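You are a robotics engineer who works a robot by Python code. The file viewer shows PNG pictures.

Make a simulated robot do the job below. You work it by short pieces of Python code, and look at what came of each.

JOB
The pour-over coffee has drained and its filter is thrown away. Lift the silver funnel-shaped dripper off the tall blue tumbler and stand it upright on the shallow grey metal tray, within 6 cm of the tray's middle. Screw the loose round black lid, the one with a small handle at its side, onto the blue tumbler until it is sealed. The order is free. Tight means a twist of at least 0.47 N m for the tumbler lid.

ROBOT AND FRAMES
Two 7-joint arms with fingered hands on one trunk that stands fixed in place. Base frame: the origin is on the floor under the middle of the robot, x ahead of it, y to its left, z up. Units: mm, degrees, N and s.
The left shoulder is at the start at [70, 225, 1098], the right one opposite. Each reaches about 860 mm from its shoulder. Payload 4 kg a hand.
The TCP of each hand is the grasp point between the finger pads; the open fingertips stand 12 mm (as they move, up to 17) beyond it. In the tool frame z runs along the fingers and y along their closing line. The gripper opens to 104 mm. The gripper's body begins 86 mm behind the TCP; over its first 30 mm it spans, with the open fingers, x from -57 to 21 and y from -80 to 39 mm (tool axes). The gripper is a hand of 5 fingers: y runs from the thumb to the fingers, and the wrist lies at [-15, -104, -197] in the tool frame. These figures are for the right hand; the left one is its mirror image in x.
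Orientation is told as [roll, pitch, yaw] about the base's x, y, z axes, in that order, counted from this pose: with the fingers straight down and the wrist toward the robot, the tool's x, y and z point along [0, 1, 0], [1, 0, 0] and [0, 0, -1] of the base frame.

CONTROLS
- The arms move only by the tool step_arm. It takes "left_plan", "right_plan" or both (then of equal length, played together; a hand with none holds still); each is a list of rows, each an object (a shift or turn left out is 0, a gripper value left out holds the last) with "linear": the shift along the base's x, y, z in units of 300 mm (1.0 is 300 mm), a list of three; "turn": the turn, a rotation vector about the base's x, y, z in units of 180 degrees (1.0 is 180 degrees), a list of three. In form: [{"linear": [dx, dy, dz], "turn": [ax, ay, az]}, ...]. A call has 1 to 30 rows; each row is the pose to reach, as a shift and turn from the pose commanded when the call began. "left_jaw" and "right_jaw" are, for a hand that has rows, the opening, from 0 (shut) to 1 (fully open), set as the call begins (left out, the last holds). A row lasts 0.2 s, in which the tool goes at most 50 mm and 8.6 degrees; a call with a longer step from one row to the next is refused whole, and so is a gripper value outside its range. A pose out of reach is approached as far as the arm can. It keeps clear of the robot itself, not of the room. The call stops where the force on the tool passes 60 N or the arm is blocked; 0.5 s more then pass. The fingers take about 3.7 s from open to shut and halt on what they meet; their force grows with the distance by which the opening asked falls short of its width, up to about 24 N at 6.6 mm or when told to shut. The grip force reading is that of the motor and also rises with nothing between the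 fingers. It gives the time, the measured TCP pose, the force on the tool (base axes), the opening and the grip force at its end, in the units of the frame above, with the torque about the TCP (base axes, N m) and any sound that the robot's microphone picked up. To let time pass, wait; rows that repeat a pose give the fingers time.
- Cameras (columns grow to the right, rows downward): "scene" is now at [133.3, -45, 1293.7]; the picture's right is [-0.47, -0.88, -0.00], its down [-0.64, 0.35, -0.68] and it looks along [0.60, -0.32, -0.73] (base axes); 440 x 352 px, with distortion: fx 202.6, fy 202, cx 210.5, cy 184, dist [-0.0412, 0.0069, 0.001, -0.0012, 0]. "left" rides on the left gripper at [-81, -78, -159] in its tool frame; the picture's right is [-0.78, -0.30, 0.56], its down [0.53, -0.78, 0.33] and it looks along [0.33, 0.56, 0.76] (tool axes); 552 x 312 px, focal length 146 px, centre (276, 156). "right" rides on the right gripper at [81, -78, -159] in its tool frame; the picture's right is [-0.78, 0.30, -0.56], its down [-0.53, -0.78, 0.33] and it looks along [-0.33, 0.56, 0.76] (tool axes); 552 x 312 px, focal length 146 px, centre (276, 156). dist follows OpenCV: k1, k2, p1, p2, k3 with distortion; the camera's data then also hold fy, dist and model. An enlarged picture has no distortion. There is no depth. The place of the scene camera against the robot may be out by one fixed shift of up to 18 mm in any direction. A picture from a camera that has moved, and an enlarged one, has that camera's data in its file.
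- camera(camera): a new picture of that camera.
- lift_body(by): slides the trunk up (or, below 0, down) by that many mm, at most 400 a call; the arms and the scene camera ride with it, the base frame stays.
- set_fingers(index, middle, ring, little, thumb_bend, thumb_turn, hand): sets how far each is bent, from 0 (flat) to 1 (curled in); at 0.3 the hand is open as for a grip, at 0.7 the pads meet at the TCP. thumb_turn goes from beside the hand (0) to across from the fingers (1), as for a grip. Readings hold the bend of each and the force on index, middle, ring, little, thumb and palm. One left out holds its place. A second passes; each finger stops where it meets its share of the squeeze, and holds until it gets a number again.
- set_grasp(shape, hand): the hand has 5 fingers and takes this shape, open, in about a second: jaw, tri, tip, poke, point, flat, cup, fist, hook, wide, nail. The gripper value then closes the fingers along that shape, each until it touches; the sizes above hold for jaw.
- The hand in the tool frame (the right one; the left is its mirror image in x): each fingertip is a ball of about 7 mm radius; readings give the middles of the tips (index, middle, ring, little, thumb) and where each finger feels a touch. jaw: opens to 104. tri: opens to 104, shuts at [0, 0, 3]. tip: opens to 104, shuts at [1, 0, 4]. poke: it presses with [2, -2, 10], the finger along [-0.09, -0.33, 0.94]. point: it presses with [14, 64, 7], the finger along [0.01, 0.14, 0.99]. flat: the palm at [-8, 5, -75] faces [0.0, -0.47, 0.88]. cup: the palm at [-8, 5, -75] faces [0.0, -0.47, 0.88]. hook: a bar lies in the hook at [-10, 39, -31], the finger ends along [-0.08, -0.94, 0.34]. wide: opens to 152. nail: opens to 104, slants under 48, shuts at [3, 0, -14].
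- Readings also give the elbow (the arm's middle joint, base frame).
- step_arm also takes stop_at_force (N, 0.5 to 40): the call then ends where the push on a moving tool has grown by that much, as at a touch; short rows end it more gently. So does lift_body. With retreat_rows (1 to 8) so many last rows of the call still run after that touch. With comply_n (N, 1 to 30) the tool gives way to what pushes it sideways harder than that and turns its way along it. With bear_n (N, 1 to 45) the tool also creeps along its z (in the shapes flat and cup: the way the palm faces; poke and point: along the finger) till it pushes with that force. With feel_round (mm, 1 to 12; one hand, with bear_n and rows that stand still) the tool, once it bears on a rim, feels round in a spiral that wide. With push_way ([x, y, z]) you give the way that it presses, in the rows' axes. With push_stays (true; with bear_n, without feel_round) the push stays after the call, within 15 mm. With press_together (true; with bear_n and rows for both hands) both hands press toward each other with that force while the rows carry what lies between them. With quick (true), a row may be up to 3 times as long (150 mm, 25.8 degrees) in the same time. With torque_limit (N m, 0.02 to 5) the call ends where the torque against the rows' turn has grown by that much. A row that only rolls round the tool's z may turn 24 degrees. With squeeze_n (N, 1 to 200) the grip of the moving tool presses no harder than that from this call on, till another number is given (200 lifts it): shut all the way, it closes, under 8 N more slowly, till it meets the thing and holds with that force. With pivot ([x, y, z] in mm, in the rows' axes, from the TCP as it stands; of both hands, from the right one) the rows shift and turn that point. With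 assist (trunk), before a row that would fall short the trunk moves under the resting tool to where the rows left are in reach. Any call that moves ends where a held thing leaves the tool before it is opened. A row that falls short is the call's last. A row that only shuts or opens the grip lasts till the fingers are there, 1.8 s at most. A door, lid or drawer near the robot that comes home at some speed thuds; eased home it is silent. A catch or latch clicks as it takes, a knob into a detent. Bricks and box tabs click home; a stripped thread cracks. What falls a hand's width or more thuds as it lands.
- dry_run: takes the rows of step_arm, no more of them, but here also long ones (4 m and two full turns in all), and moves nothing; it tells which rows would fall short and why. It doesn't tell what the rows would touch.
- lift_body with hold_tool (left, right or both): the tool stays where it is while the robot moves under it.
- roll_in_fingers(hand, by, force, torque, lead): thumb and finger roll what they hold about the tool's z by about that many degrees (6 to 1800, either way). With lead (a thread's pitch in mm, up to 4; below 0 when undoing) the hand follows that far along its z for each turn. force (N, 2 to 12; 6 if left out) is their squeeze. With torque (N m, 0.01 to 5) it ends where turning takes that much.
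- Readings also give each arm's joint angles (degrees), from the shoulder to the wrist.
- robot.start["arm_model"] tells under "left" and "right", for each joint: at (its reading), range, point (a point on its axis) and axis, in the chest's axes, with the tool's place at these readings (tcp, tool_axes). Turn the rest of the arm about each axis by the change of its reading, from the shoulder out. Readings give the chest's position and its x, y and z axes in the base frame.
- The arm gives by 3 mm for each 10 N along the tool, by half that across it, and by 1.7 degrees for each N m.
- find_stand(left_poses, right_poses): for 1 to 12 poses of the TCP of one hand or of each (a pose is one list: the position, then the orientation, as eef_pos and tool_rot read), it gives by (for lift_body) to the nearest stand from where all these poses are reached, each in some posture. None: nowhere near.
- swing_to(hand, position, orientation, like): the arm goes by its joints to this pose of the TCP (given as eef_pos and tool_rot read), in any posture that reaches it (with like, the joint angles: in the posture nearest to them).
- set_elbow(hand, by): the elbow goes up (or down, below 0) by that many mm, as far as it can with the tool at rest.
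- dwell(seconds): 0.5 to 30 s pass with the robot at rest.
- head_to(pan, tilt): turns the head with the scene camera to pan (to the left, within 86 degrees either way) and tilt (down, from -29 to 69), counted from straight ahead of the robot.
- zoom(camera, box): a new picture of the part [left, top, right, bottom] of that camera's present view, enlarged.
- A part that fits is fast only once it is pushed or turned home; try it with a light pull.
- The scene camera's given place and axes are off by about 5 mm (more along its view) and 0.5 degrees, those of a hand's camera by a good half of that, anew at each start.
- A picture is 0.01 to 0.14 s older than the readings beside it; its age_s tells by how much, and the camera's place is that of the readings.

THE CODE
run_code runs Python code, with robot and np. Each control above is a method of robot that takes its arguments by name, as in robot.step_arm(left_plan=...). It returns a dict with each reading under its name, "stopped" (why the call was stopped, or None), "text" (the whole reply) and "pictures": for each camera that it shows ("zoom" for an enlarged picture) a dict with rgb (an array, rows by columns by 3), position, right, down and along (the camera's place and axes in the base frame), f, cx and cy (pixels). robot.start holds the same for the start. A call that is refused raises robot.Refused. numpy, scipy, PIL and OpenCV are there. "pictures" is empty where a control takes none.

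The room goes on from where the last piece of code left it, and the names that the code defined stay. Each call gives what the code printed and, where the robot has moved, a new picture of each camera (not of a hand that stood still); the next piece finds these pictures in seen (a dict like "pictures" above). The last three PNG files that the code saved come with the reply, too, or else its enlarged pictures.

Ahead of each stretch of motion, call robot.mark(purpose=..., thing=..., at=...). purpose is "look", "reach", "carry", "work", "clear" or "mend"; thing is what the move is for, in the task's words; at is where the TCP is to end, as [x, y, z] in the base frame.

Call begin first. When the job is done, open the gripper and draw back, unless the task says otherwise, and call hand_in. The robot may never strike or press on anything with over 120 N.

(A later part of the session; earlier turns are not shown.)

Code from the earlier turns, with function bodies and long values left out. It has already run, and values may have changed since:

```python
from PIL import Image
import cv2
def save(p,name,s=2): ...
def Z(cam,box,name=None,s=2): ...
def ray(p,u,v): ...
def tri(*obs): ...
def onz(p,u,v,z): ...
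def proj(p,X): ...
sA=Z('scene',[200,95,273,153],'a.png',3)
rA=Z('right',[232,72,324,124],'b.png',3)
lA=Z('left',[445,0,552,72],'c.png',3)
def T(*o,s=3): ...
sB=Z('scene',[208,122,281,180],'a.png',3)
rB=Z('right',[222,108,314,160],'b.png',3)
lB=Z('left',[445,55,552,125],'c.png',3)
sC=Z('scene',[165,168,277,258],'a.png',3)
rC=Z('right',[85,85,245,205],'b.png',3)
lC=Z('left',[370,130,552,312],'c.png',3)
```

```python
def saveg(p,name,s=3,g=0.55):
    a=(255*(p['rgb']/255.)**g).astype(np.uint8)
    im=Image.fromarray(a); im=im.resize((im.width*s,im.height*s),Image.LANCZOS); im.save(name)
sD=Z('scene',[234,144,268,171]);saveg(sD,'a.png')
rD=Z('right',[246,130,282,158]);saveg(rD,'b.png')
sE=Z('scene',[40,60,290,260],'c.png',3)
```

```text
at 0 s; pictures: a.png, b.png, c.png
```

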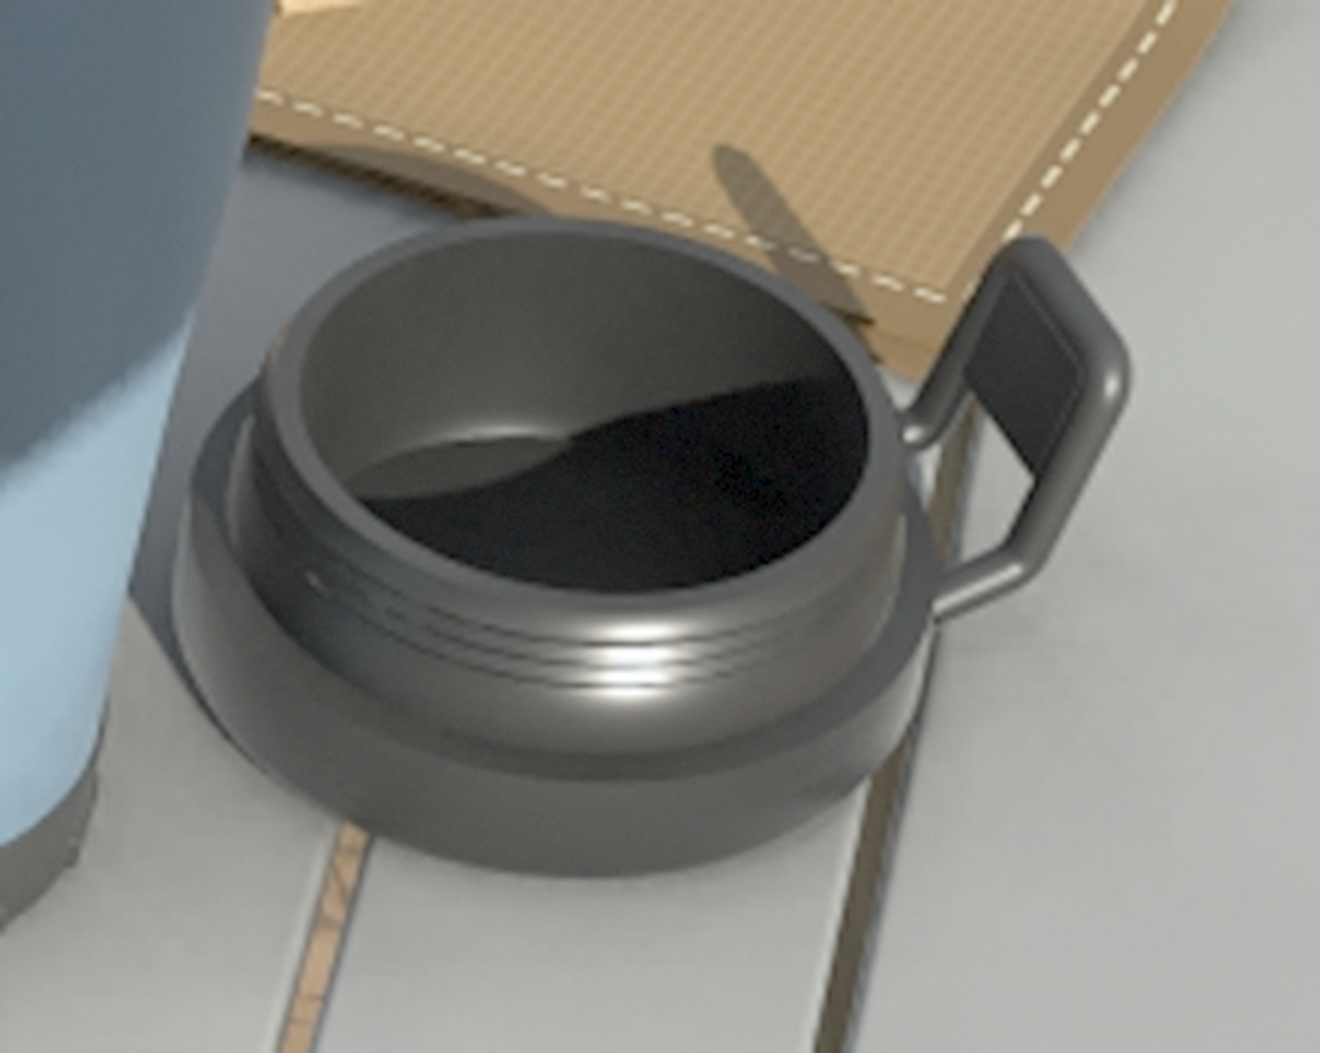

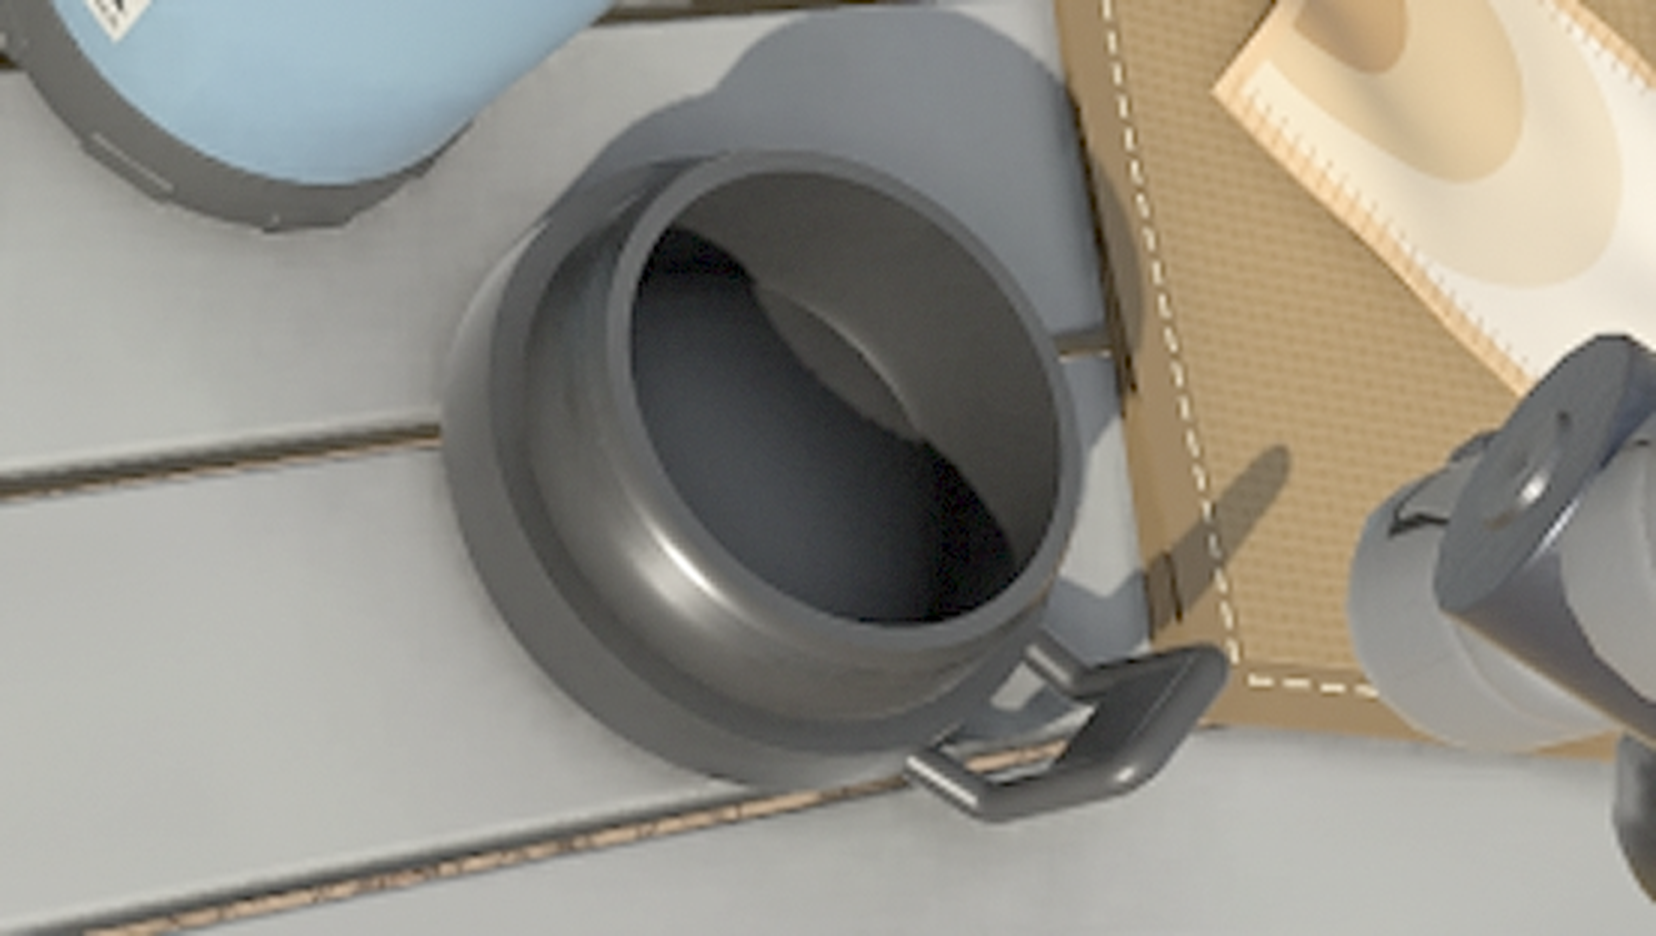

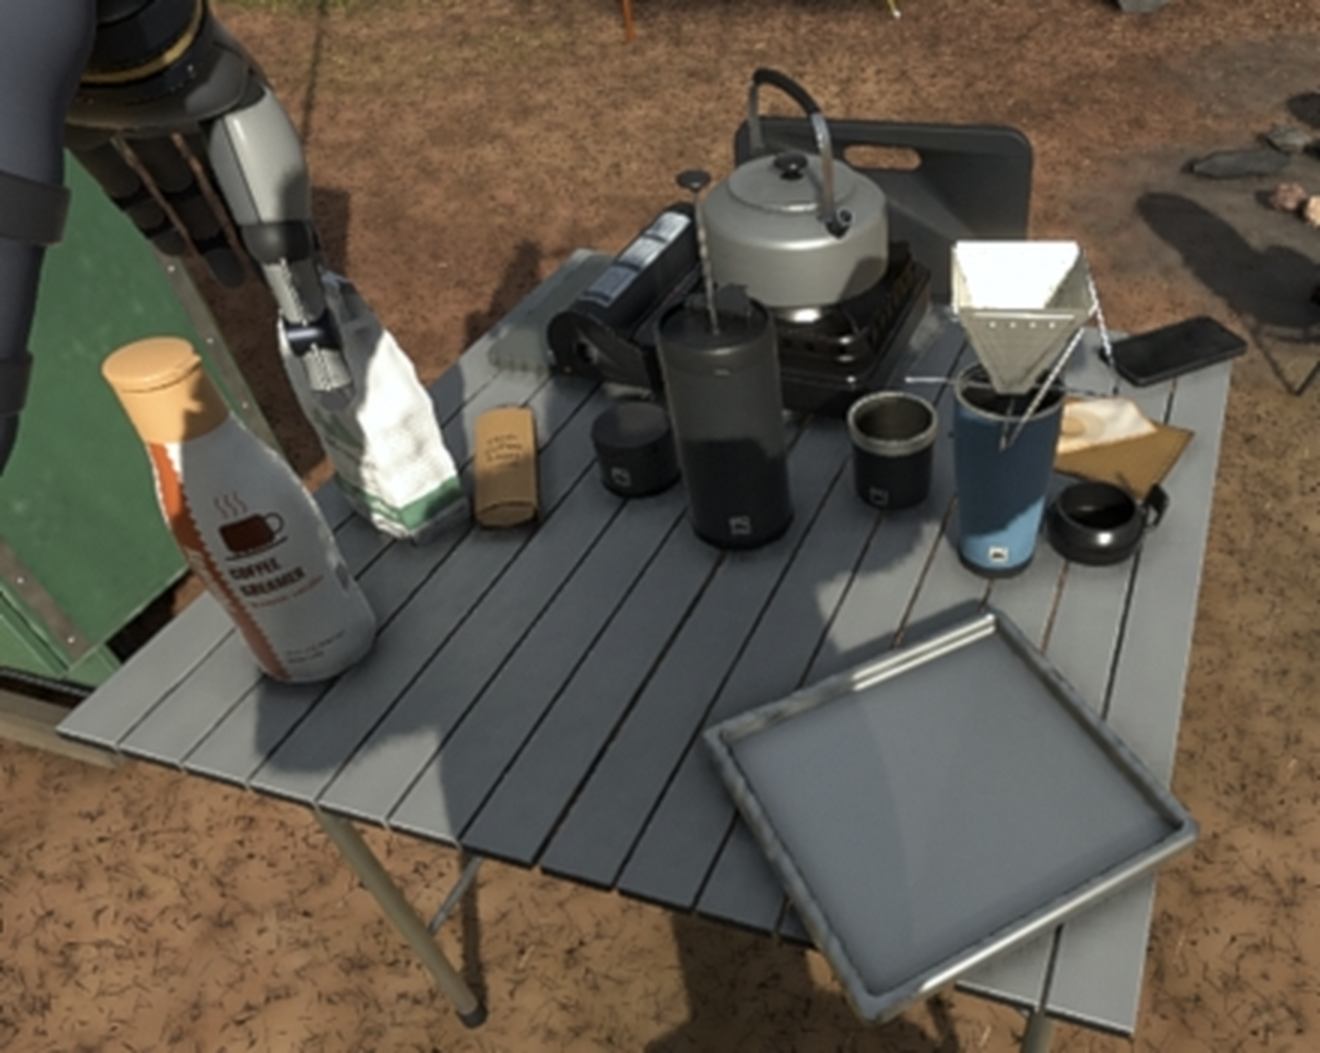

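```python
from scipy.optimize import least_squares
from scipy.spatial.transform import Rotation as Rot
pts={
'Lnear':[('s',sA,373,373),('r',rA,541,120),('l',lA,1247,405)],
'Lfar':[('s',sA,371,163),('r',rA,870,95)],
'Fl':[('s',sA,390,153),('r',rA,897,114)],
'Fr':[('s',sA,802,158),('r',rA,1139,506)],
'Rfar':[('s',sA,828,172),('r',rA,1138,539)],
'Nl':[('s',sA,393,383),('l',lA,1345,410)],
'Nr':[('s',sA,850,390),('r',rA,810,600)],
'footL':[('s',sA,200,635),('r',rA,410,297),('l',lA,325,872)],
'footN':[('s',sA,546,885),('r',rA,252,694),('l',lB,1350,470)],
'footR':[('s',sB,806,206),('r',rB,960,357)],
'botNL':[('s',sA,524,682),('r',rA,533,606),('l',lA,1153,750)],
'botNR':[('s',sA,627,684),('r',rA,589,699)],
'lTL':[('s',sB,358,741),('r',rB,364,334),('l',lB,697,762)],
'lTR':[('s',sB,419,742),('r',rB,398,388),('l',lB,831,742)],
'lBR':[('s',sB,415,792),('r',rB,376,419),('l',lB,781,793)],
'lBL':[('s',sB,356,790),('r',rB,343,367),('l',lB,654,806)],
'clothFL':[('r',rB,1061,309),('l',lA,667,559)],
'tabC':[('s',sC,1062,1042),('r',rC,567,905)],
'trayL':[('s',sC,122,366),('r',rC,822,67),('l',lC,792,305)],
'trayF':[('s',sC,745,95),('r',rC,1317,374),('l',lC,1310,47)],
'trayR':[('s',sC,1177,572),('r',rC,1055,795)],
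'trayN':[('s',sC,478,960),('r',rC,323,465),('l',lC,1238,843)],
'h1':[('s',sD,1020,568),('r',rD,985,805)],
'h2':[('s',sD,1108,372),('r',rD,1135,772)],
'h3':[('s',sD,1025,255),('r',rD,1208,665)],
'h4':[('s',sD,918,433),('r',rD,1080,685)],
'stitch':[('s',sD,965,305),('r',rD,1238,678)],
}
def corr(p,c):
    q=dict(p);R=Rot.from_rotvec(np.radians(c[3:6])).as_matrix()
    q['position']=np.array(p['position'])+c[:3]
    for k in('right','down','along'):q[k]=R@np.array(p[k])
    return q
names=list(pts);X0=np.array([tri(*[(p,u/3,v/3) for _,p,u,v in pts[n]])[0] for n in names])
def res(x):
    C={'s':x[:6],'r':x[6:12],'l':x[12:18]};X=x[18:].reshape(-1,3);r=[]
    for n,Xi in zip(names,X):
        for c,p,u,v in pts[n]:
            r+=list((proj(corr(p,C[c]),Xi)[0]-[u/3,v/3])/max(0.8,p['f']/1200))
    r+=list(C['s'][:3]/10)+list(C['s'][3:]/0.4)+list(C['r'][:3]/2.5)+list(C['r'][3:]/0.25)+list(C['l'][:3]/2.5)+list(C['l'][3:]/0.25)
    return np.array(r)
o=least_squares(res,np.r_[np.zeros(18),X0.ravel()])
CC={'s':o.x[:6],'r':o.x[6:12],'l':o.x[12:18]};print({k:v.round(2) for k,v in CC.items()},np.sqrt(np.mean(o.fun**2)))
P=dict(zip(names,o.x[18:].reshape(-1,3).round(1)))
for n in names:print(n,P[n])
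def fitc(obs,x0):
    def f(x):
        r=[]
        for c,p,uv in obs:
            q=corr(p,CC[c]) if c else p
            for u,v in uv:
                o,d=ray(q,u/3,v/3);X=o+d*(x[2]-o[2])/d[2];r.append(np.hypot(*(X[:2]-x[:2]))-x[3])
        return r
    o=least_squares(f,x0);return o.x.round(1),np.sqrt(np.mean(o.fun**2)).round(2)
print('plug inner',fitc([('s',sD,[(299,385),(330,305),(420,250),(540,233),(700,262),(820,345),(868,435),(830,530),(720,583),(620,592),(480,570),(360,500)]),('r',rD,[(632,340),(660,235),(770,171),(900,205),(1010,315),(1060,460),(1020,570),(900,622),(760,575),(665,460)])],[670,-520,740,30]))
print('plug outer top',fitc([('s',sD,[(268,370),(540,214),(720,245),(840,325),(320,280)]),('r',rD,[(607,340),(770,150),(900,178),(1030,305),(1081,460),(900,648),(750,600)])],[670,-520,740,30]))
print('flange top',fitc([('s',sD,[(190,490),(250,628),(400,735),(600,780),(800,735),(900,660),(937,570),(220,410)]),('r',rD,[(490,370),(520,510),(600,635),(720,720),(850,750),(540,225),(640,160)])],[670,-520,720,40]))
print('plug base',fitc([('s',sD,[(228,520),(290,635),(430,720),(600,753),(780,715),(880,630)]),('r',rD,[(524,380),(550,510),(630,625),(740,695),(850,720),(560,260)])],[670,-520,720,40]))
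print('flange bottom',fitc([('s',sD,[(172,600),(220,715),(360,825),(590,878),(780,835),(880,750)]),('r',rD,[(441,430),(470,545),(560,670),(680,762),(780,790)]),('l',lB,[(1100,625),(1320,657),(1500,630),(1640,583)])],[670,-520,700,40]))
print('tumbler rim inner',fitc([('s',sA,[(394,670),(430,727),(500,760),(620,764),(700,740),(752,680),(420,612)]),('r',rA,[(415,570),(440,497),(500,472),(470,715),(560,795),(660,825),(735,790),(760,700)]),('l',lB,[(737,50),(800,140),(950,200),(1100,214),(1400,180),(1600,100)])],[690,-440,860,37]))
print('tumbler rim outer',fitc([('s',sA,[(376,670),(410,600),(460,572),(768,670),(740,618)]),('r',rA,[(430,488),(495,461),(772,710),(750,785)]),('l',lA,[(720,780),(800,628),(900,557),(1030,487)])],[690,-440,860,42]))
print('tumbler base top',fitc([('s',sB,[(246,735),(290,790),(380,814),(470,795),(514,735)]),('r',rB,[(325,330),(340,400),(400,465),(480,495),(530,485)]),('l',lB,[(377,690),(430,775),(530,815),(650,825),(780,803),(870,762)])],[690,-440,710,35]))
```

```text
{'s': array([-2.7 ,  5.82,  7.76,  0.23,  0.29, -0.16]), 'r': array([-1.1 ,  1.41, -1.95,  0.11, -0.01,  0.09]), 'l': array([ 1.27, -1.77,  1.47, -0.3 , -0.05,  0.12])} 0.45990079615474055
Lnear [ 678.1 -375.6  953.9]
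Lfar [ 752.4 -418.8  953.8]
Fl [ 754.6 -424.8  953.5]
Fr [ 710.3 -498.1  954.8]
Rfar [ 704.6 -500.9  953.3]
Nl [ 671.1 -376.1  955. ]
Nr [ 627.5 -450.9  955. ]
footL [ 740.5 -372.   861.9]
footN [ 627.6 -390.   860.8]
footR [ 645.8 -504.5  860.8]
botNL [ 687.8 -423.3  864.5]
botNR [ 676.2 -441.7  865.1]
lTL [ 666.7 -413.8  729.9]
lTR [ 659.5 -426.5  729.8]
lBR [ 659.9 -426.9  713.6]
lBL [ 667.5 -414.8  713.7]
clothFL [ 855.7 -580.9  694.8]
tabC [ 287.3 -283.4  688.1]
trayL [ 602.9 -144.5  711.4]
trayF [ 611.6 -382.5  712.1]
trayR [ 380.  -391.3  710.8]
trayN [ 372.1 -151.8  713.4]
h1 [ 647.8 -578.7  700.3]
h2 [ 649.3 -587.7  724.7]
h3 [ 669.8 -590.9  726.7]
h4 [ 675.9 -585.7  697.9]
stitch [ 696.1 -609.2  694.5]
plug inner (array([ 673. , -529.4,  725.3,   32.6]), np.float64(0.5))
plug outer top (array([ 672.9, -529.4,  725.4,   36.3]), np.float64(0.43))
flange top (array([ 672.3, -528.8,  708.6,   43.6]), np.float64(0.42))
plug base (array([ 673.1, -529.6,  707.3,   39.2]), np.float64(0.2))
flange bottom (array([ 676.4, -531.7,  688.4,   43.4]), np.float64(0.83))
tumbler rim inner (array([ 691.3, -437.6,  862.9,   39.5]), np.float64(0.64))
tumbler rim outer (array([ 691.6, -437.4,  863. ,   42.6]), np.float64(0.45))
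tumbler base top (array([ 692.4, -437.9,  705.6,   33.3]), np.float64(0.29))
at 0 s; pictures: none, as the robot has not moved
```

```python
q=corr(sE,CC['s'])
for n,(u,v,z) in {'tabNL':(57,732,689),'tabNR':(1133,1030,689),'tabmid':(535,862,689),'tabFR':(1232,345,689),'press_front':(740,548,689),'press_L':(688,515,692),'press_R':(793,515,692),'cupfront':(890,512,689),'creamfront':(305,683,689),'creamR':(375,635,692),'smallfront':(635,497,689),'box':(505,528,689),'bag':(405,540,689)}.items(): print(n,onz(q,u/3,v/3,z))
# tumbler profile from silhouettes
def prof(c,p,uv,ax=np.array([691.6,-437.6])):
    q=corr(p,CC[c]);out=[]
    for u,v in uv:
        o,d=ray(q,u/3,v/3);t=(ax-o[:2])@d[:2]/(d[:2]@d[:2]);X=o+t*d;out.append((round(X[2]),round(float(np.linalg.norm(X[:2]-ax)),1)))
    return out
print(prof('s',sB,[(231,220),(229,350),(230,450),(238,550),(243,650),(245,720),(622,240),(603,350),(584,450),(557,550),(532,650),(518,720)]))
print(prof('r',rB,[(463,55),(425,130),(385,215),(350,268),(860,225),(745,328),(650,392),(570,455)]))
print('lid floor',[ (z,np.linalg.norm(onz(corr(sD,CC['s']),500/3,436/3,z)[:2]-[673,-529.4]).round(1)) for z in (690,694,698,702)])
hA=Z('scene',[290,20,440,150],'a.png',3)
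hB=Z('scene',[30,0,180,150],'b.png',3)
hC=Z('right',[230,110,400,250],'c.png',3)
r=robot.dry_run(right_plan=[{'linear':[(691-356)/300,(469-437)/300,(945-1067)/300],'turn':[0,0,-30/180]}]);print(r)
print(robot.find_stand(left_poses=[[691,-437,790,-90,0,10]])['text'])
```

```text
tabNL [863.7 294.1 689. ]
tabNR [ 287.5 -283.6  689. ]
tabmid [577.4   4.6 689. ]
tabFR [ 865.5 -860.1  689. ]
press_front [ 810.9 -242.8  689. ]
press_L [ 873.3 -217.2  692. ]
press_R [ 826.8 -302.4  692. ]
cupfront [ 791.  -384.9  689. ]
creamfront [826.3 121.8 689. ]
creamR [851.2  63.5 692. ]
smallfront [ 926.  -183.4  689. ]
box [939.7 -64.1 689. ]
bag [966.3  19.6 689. ]
[(850, 42.3), (816, 41.5), (788, 40.3), (759, 37.3), (728, 34.9), (705, 33.6), (852, 43.1), (823, 42.2), (795, 40.9), (766, 37.8), (735, 34.9), (712, 33.6)]
[(795, 41.2), (769, 38.5), (737, 34.6), (714, 33.8), (838, 43.5), (791, 41.8), (752, 36.8), (715, 33.8)]
lid floor [(690, np.float64(38.5)), (694, np.float64(33.6)), (698, np.float64(28.8)), (702, np.float64(24.0))]
{'stopped': None, 'text': 'every row is in reach\nright fingertips at the last pose, as now bent (base frame): [[744.0, -460.0, 944.0], [737.0, -475.0, 943.0], [728.0, -490.0, 947.0], [719.0, -502.0, 966.0], [640.0, -407.0, 945.0]]', 'every row is in reach': '', 'right fingertips at the last pose, as now bent (base frame)': [[744.0, -460.0, 944.0], [737.0, -475.0, 943.0], [728.0, -490.0, 947.0], [719.0, -502.0, 966.0], [640.0, -407.0, 945.0]], 'pictures': {}}
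by: None
at 0 s; pictures: scene, a.png, b.png, c.png
```

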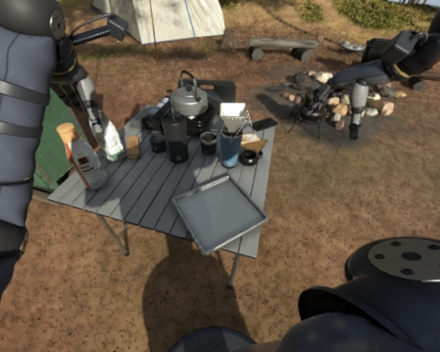

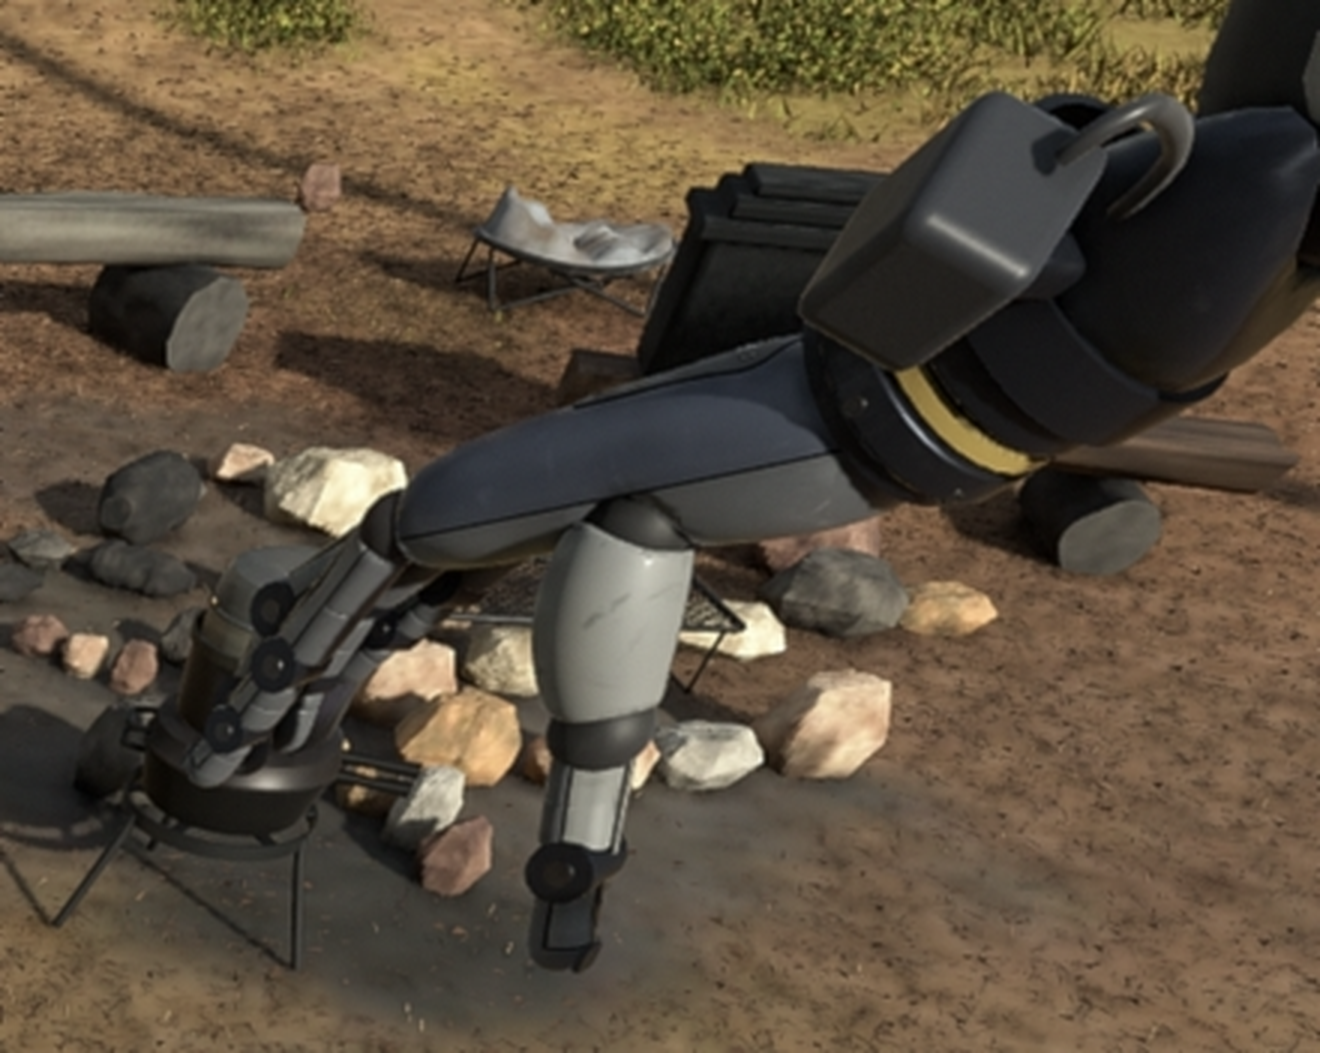

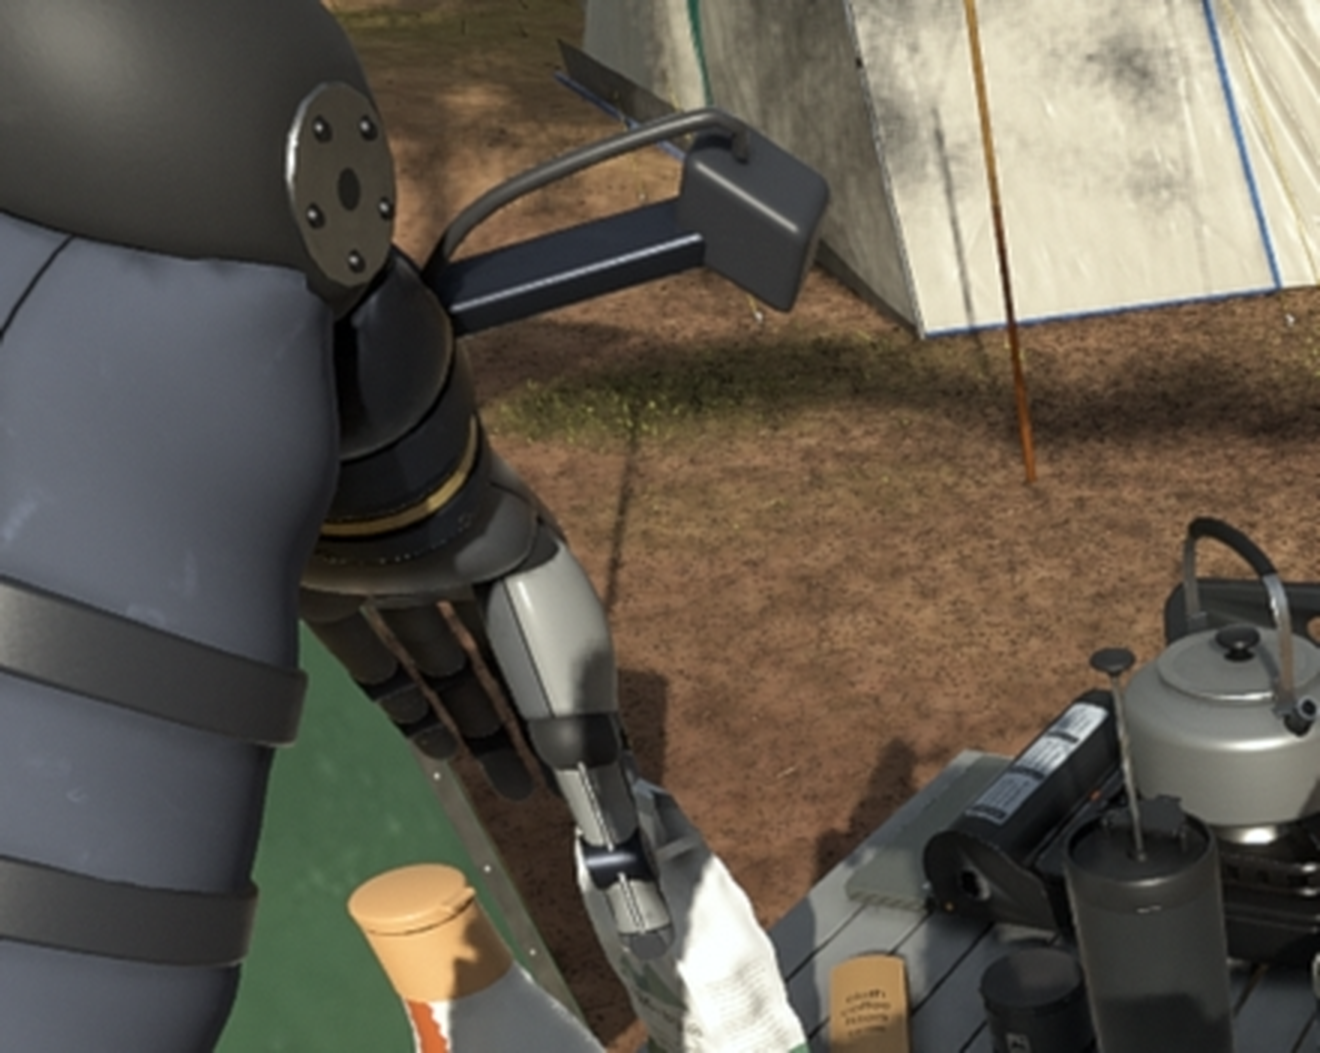

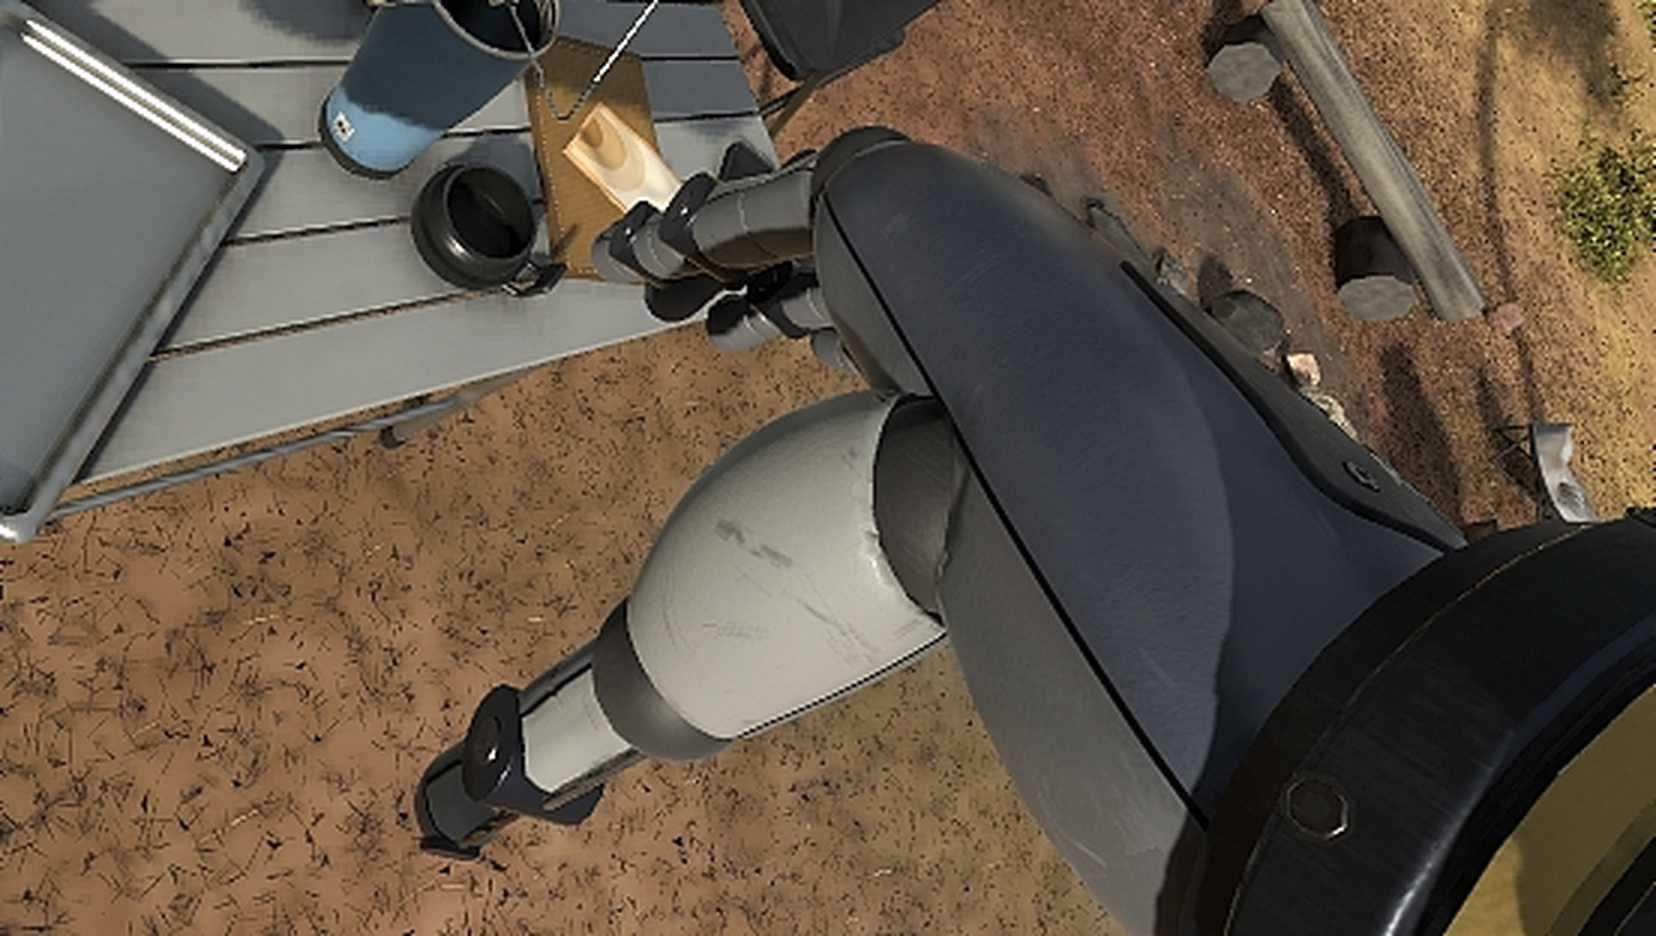

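```python
from scipy.spatial.transform import Slerp
from scipy.ndimage import gaussian_filter1d
R0=np.array([[0,1,0],[1,0,0],[0,0,-1.]]).T
def RM(rpy): return Rot.from_euler('xyz',rpy,degrees=True).as_matrix()@R0
def RPY(R): return Rot.from_matrix(R@R0.T).as_euler('xyz',degrees=True)
def RV(v): return Rot.from_rotvec(np.radians(np.array(v,float))).as_matrix()
S=dict(robot.start)
def upd(r,show=True,hands=('left','right')):
    for k,v in r.items():
        if k!='pictures': S[k]=v
    if show: print(r['text'])
    return r
def pose(h): return np.array(S[h+'_eef_pos'],float),RM(S[h+'_tool_rot'])
def dense(p0,Ra,wps,vl,va,blend):
    Ps=[np.array(p0,float)];Rs=[Ra]
    for p,R in wps:
        Ps.append(np.array(p,float));Rs.append(Rs[-1] if R is None else (RM(R) if np.shape(R)==(3,) else R))
    t=[0]
    for i in range(1,len(Ps)):
        t.append(t[-1]+max(np.linalg.norm(Ps[i]-Ps[i-1])/vl,np.degrees(Rot.from_matrix(Rs[i]@Rs[i-1].T).magnitude())/va,1e-3))
    s=np.linspace(0,t[-1],801);Pd=np.stack([np.interp(s,t,np.array(Ps)[:,k]) for k in range(3)],1)
    Q=Slerp(t,Rot.from_matrix(Rs))(s).as_quat()
    for i in range(1,len(Q)):
        if Q[i]@Q[i-1]<0:Q[i]*=-1
    A=np.c_[Pd,Q]
    if blend>0 and len(wps)>1:
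        Ap=np.r_[2*A[0]-A[:0:-1],A,2*A[-1]-A[-2::-1]]
        A=gaussian_filter1d(Ap,blend/(s[1]),axis=0)[800:1601]
    return A,t[-1]
def ease(n,a=2.5):
    a=min(a,n/2);tt=np.linspace(0,n,n*20+1);v=np.minimum(1,np.minimum(tt,n-tt)/a);c=np.r_[0,np.cumsum((v[1:]+v[:-1])/2)];return (c/c[-1])[20::20]
def plan(h,wps,vl=42,va=7.5,blend=0.6,n=None,start=None,a=2.5,hold=0):
    p0,Ra=start or pose(h);A,L=dense(p0,Ra,wps,vl,va,blend)
    n=n or int(np.ceil(max(L+a if L>a else 2*np.sqrt(L*a),2)));rows=[]
    for e in ease(n,a):
        x=np.array([np.interp(e*800,np.arange(801),A[:,k]) for k in range(7)])
        R=Rot.from_quat(x[3:]).as_matrix()
        rows.append({'linear':((x[:3]-p0)/300).tolist(),'turn':(Rot.from_matrix(R@Ra.T).as_rotvec()/np.pi).tolist()})
    return rows+[rows[-1]]*hold
def go(h,wps,jaw=None,pk={},show=True,**kw):
    rows=plan(h,wps,**pk);d=robot.dry_run(**{h+'_plan':rows})
    if 'every row is in reach' not in d['text']: print(d['text']);raise Exception('reach')
    a={h+'_plan':rows}
    if jaw is not None:a[h+'_jaw']=jaw
    return upd(robot.step_arm(**a,**kw),show)
def still(n): return [{'linear':[0,0,0],'turn':[0,0,0]}]*n
def dry(h,wps):
    p0,Ra=pose(h);rows=[]
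    for p,R in wps:
        R=RM(R) if np.shape(R)==(3,) else R
        rows.append({'linear':((np.array(p)-p0)/300).tolist(),'turn':(Rot.from_matrix(R@Ra.T).as_rotvec()/np.pi).tolist()})
    return robot.dry_run(**{h+'_plan':rows})['text']
print(dry('right',[([695,-430,1010],[0,0,-30]),([695,-430,940],[0,0,-30]),([695,-430,980],[0,0,-30]),([496,-260,960],[0,0,-30]),([496,-260,772],[0,0,-30]),([496,-260,850],[0,0,-30]),([673,-524,850],[0,0,0]),([673,-524,716],[0,0,0]),([640,-524,880],[0,0,0]),([500,-90,1000],[90,0,0]),([600,-510,900],[90,0,40]),([691,-437,800],[90,0,40]),([691,-437,920],[90,0,40]),([595,-70,920],[90,0,40]),([595,-70,800],[90,0,40])]))
print(dry('left',[([500,0,1000],[-90,0,0]),([500,-70,1000],[-90,0,0]),([560,50,1020],[0,0,0]),([595,-70,930],[0,0,60]),([595,-70,890],[0,0,70])]+[([595,-70,875],[0,0,y]) for y in (40,0,-40,-80,-100,-110,-120,-130)]))
```

```text
right hand would fall short: row 11, 12, 13, 14, 15 (row 11: the arm is stretched; short by 146.0 mm and 14.0 degrees; the last pose is in reach with the trunk moved by -50.0 mm; with assist the robot looks for a place from which the rows are in reach)
right fingertips at the last pose, as now bent (base frame): [[637.0, -30.0, 808.0], [637.0, -28.0, 791.0], [640.0, -31.0, 774.0], [651.0, -47.0, 759.0], [548.0, -106.0, 802.0]]
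every row is in reach
left fingertips at the last pose, as now bent (base frame): [[553.0, -112.0, 873.0], [565.0, -124.0, 872.0], [577.0, -135.0, 876.0], [591.0, -143.0, 895.0], [633.0, -26.0, 874.0]]
at 0 s; pictures: scene
```

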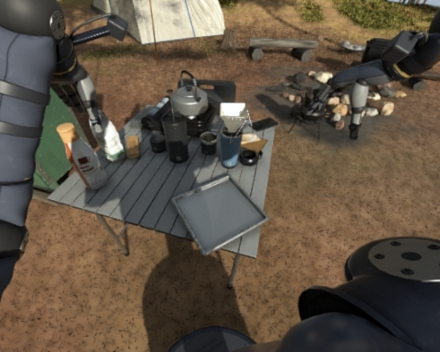

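```python
print(dry('right',[([695,-430,1010],[0,0,-30]),([695,-430,940],[0,0,-30]),([695,-430,980],[0,0,-30]),([496,-260,960],[0,0,-30]),([496,-260,772],[0,0,-30]),([496,-260,850],[0,0,-30]),([673,-524,850],[0,0,0]),([673,-524,716],[0,0,0]),([640,-524,880],[0,0,0]),([500,-90,1000],[90,0,0]),([600,-510,900],[90,0,-55]),([691,-437,800],[90,0,-55]),([691,-437,920],[90,0,-55]),([595,-70,920],[90,0,-55]),([595,-70,800],[90,0,-55])]))
DC=np.mean([P[k] for k in ('Fl','Fr','Nl','Nr')],0);print(DC)
Rd=RM([0,0,-30.5]);G=DC+Rd[:,0]*7;G[2]=941;print(G)
robot.mark(purpose='reach',thing='dripper',at=G.round().tolist())
upd(robot.set_grasp(shape='wide',hand='right'))
r=go('right',[(G+[-40,0,80],Rd),(G+[0,0,45],Rd)],jaw=0.83)
```

```text
every row is in reach
right fingertips at the last pose, as now bent (base frame): [[630.0, -115.0, 808.0], [632.0, -115.0, 791.0], [629.0, -118.0, 774.0], [612.0, -127.0, 759.0], [563.0, -20.0, 802.0]]
[ 690.875 -437.475  954.575]
[ 694.42776854 -431.44359588  941.        ]
clock: 0.9
left_eef_pos: [610.7, -10.7, 1070.8]
left_tool_rot: [0.0, -0.1, 0.0]
left_contact_force: [1.1, -0.4, 0.0]
left_moment: [-0.01, 0.01, -0.01]
left_gripper_width: 103.8
left_gripper_force: 0.2
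left_shape: jaw
left_bend: [0.3, 0.3, 0.3, 0.3, 0.3, 0.97]
left_finger forces: [0.1, 0.1, 0.0, 0.0, 0.1, 0.1]
left_fingertips: [[-5.7, 58.6, 3.5], [11.2, 59.2, 3.6], [28.1, 60.4, -0.5], [43.2, 57.1, -18.7], [0.0, -59.0, 2.3]]
left_joint angles: [76.8, -6.1, -34.1, 79.4, 18.8, -115.2, 38.8]
left_elbow: [393.5, 180.8, 1043.5]
right_eef_pos: [356.2, -469.0, 1067.3]
right_tool_rot: [-0.1, 0.0, 0.0]
right_contact_force: [-0.5, 0.1, 0.7]
right_moment: [0.01, 0.03, -0.03]
right_gripper_width: 147.2
right_gripper_force: 0.1
right_shape: wide
right_bend: [0.14, 0.18, 0.16, 0.05, 0.0, 1.0]
right_finger forces: [0.1, 0.1, 0.0, 0.1, 0.0, 0.0]
right_fingertips: [[6.0, 82.3, -13.8], [-10.4, 79.9, -10.7], [-28.2, 78.7, -13.5], [-45.3, 75.0, -33.7], [0.9, -83.5, -13.0]]
right_joint angles: [46.1, 127.9, -34.5, 119.5, 117.1, -55.3, 5.9]
right_elbow: [-58.5, -490.5, 1245.7]
trunk travel left (down, up): [-593.0, 347.0]
chest position: [-0.4, -0.2, 1097.1]
chest axes: [[1.0, 0.0, -0.0001], [0.0, 1.0, 0.0002], [0.0001, -0.0002, 1.0]]
head pan, tilt: [-28.3, 47.0]
clock: 4.0
left_eef_pos: [610.9, -10.7, 1070.7]
left_tool_rot: [0.0, -0.1, 0.0]
left_contact_force: [-0.2, 0.5, 0.3]
left_moment: [0.02, -0.02, -0.01]
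left_gripper_width: 103.8
left_gripper_force: 0.0
left_shape: jaw
left_bend: [0.3, 0.3, 0.3, 0.3, 0.3, 0.97]
left_finger forces: [0.1, 0.0, 0.1, 0.0, 0.0, 0.0]
left_fingertips: [[-5.7, 58.6, 3.5], [11.2, 59.2, 3.6], [28.1, 60.4, -0.5], [43.2, 57.1, -18.7], [0.0, -59.0, 2.3]]
left_joint angles: [76.8, -6.1, -34.1, 79.3, 18.7, -115.1, 38.8]
left_elbow: [393.5, 180.8, 1043.5]
right_eef_pos: [694.3, -429.3, 986.1]
right_tool_rot: [0.2, 0.0, -30.2]
right_contact_force: [0.8, 0.6, 0.3]
right_moment: [0.03, -0.01, -0.02]
right_gripper_width: 125.6
right_gripper_force: 0.0
right_shape: wide
right_bend: [0.24, 0.24, 0.22, 0.16, 0.0, 1.0]
right_finger forces: [0.1, 0.1, 0.0, 0.0, 0.0, 0.0]
right_fingertips: [[5.4, 69.9, -4.4], [-10.9, 70.3, -2.7], [-27.8, 70.3, -6.0], [-42.9, 67.4, -27.0], [0.3, -71.4, -5.2]]
right_joint angles: [-53.4, 141.5, 34.2, 66.1, 99.5, -50.2, 52.8]
right_elbow: [293.0, -424.3, 1243.5]
right joints allow a turn about the tool's z of: [30.0, -60.0]
trunk travel left (down, up): [-593.0, 347.0]
chest position: [-0.4, -0.1, 1096.9]
chest axes: [[1.0, 0.0, -0.0001], [0.0, 1.0, 0.0001], [0.0001, -0.0001, 1.0]]
head pan, tilt: [-28.3, 47.0]
at 4 s; pictures: scene, right
```

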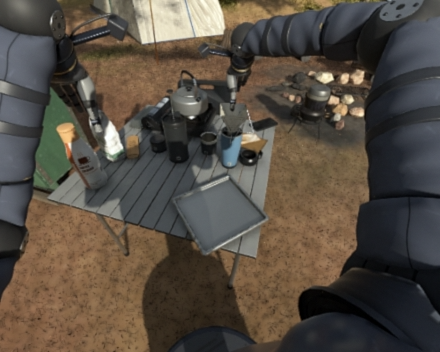

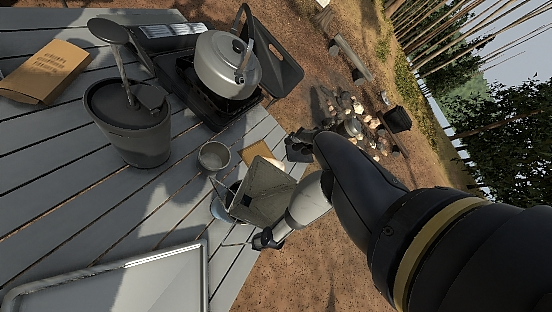

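```python
from PIL import ImageDraw
def overlay(p,name,pts=(),curves=(),s=3,g=0.7):
    a=(255*(p['rgb']/255.)**g).astype(np.uint8);im=Image.fromarray(a);im=im.resize((im.width*s,im.height*s),Image.LANCZOS);d=ImageDraw.Draw(im)
    for X in pts:
        u,v=proj(p,X)[0]*s;d.ellipse([u-4,v-4,u+4,v+4],outline='red',width=2)
    for C in curves:
        for u,v in proj(p,C)*s:d.ellipse([u-1.2,v-1.2,u+1.2,v+1.2],fill='lime')
    im.save(name)
def circ(c,r,ax=(0,0,1),n=72):
    ax=np.array(ax,float);ax/=np.linalg.norm(ax);a=np.cross(ax,[1,0.1,0.2]);a/=np.linalg.norm(a);b=np.cross(ax,a);t=np.linspace(0,2*np.pi,n,endpoint=False)
    return np.array(c)+r*(np.outer(np.cos(t),a)+np.outer(np.sin(t),b))
def tips(h):
    p,R=pose(h);return p+np.array(S[h+'_fingertips'])@R.T
rF=Z('right',[195,140,325,260]);sF=Z('scene',[195,80,280,155])
K=[P[k] for k in ('Lnear','Lfar','Fl','Fr','Rfar','Nl','Nr','footL','footN','footR')]
overlay(rF,'a.png',K+list(tips('right')),[circ([691.6,-437.5,862],42.6)])
overlay(corr(sF,CC['s']),'b.png',K+list(tips('right')))
poseF=pose('right')
```

```text
at 4 s; pictures: a.png, b.png
```

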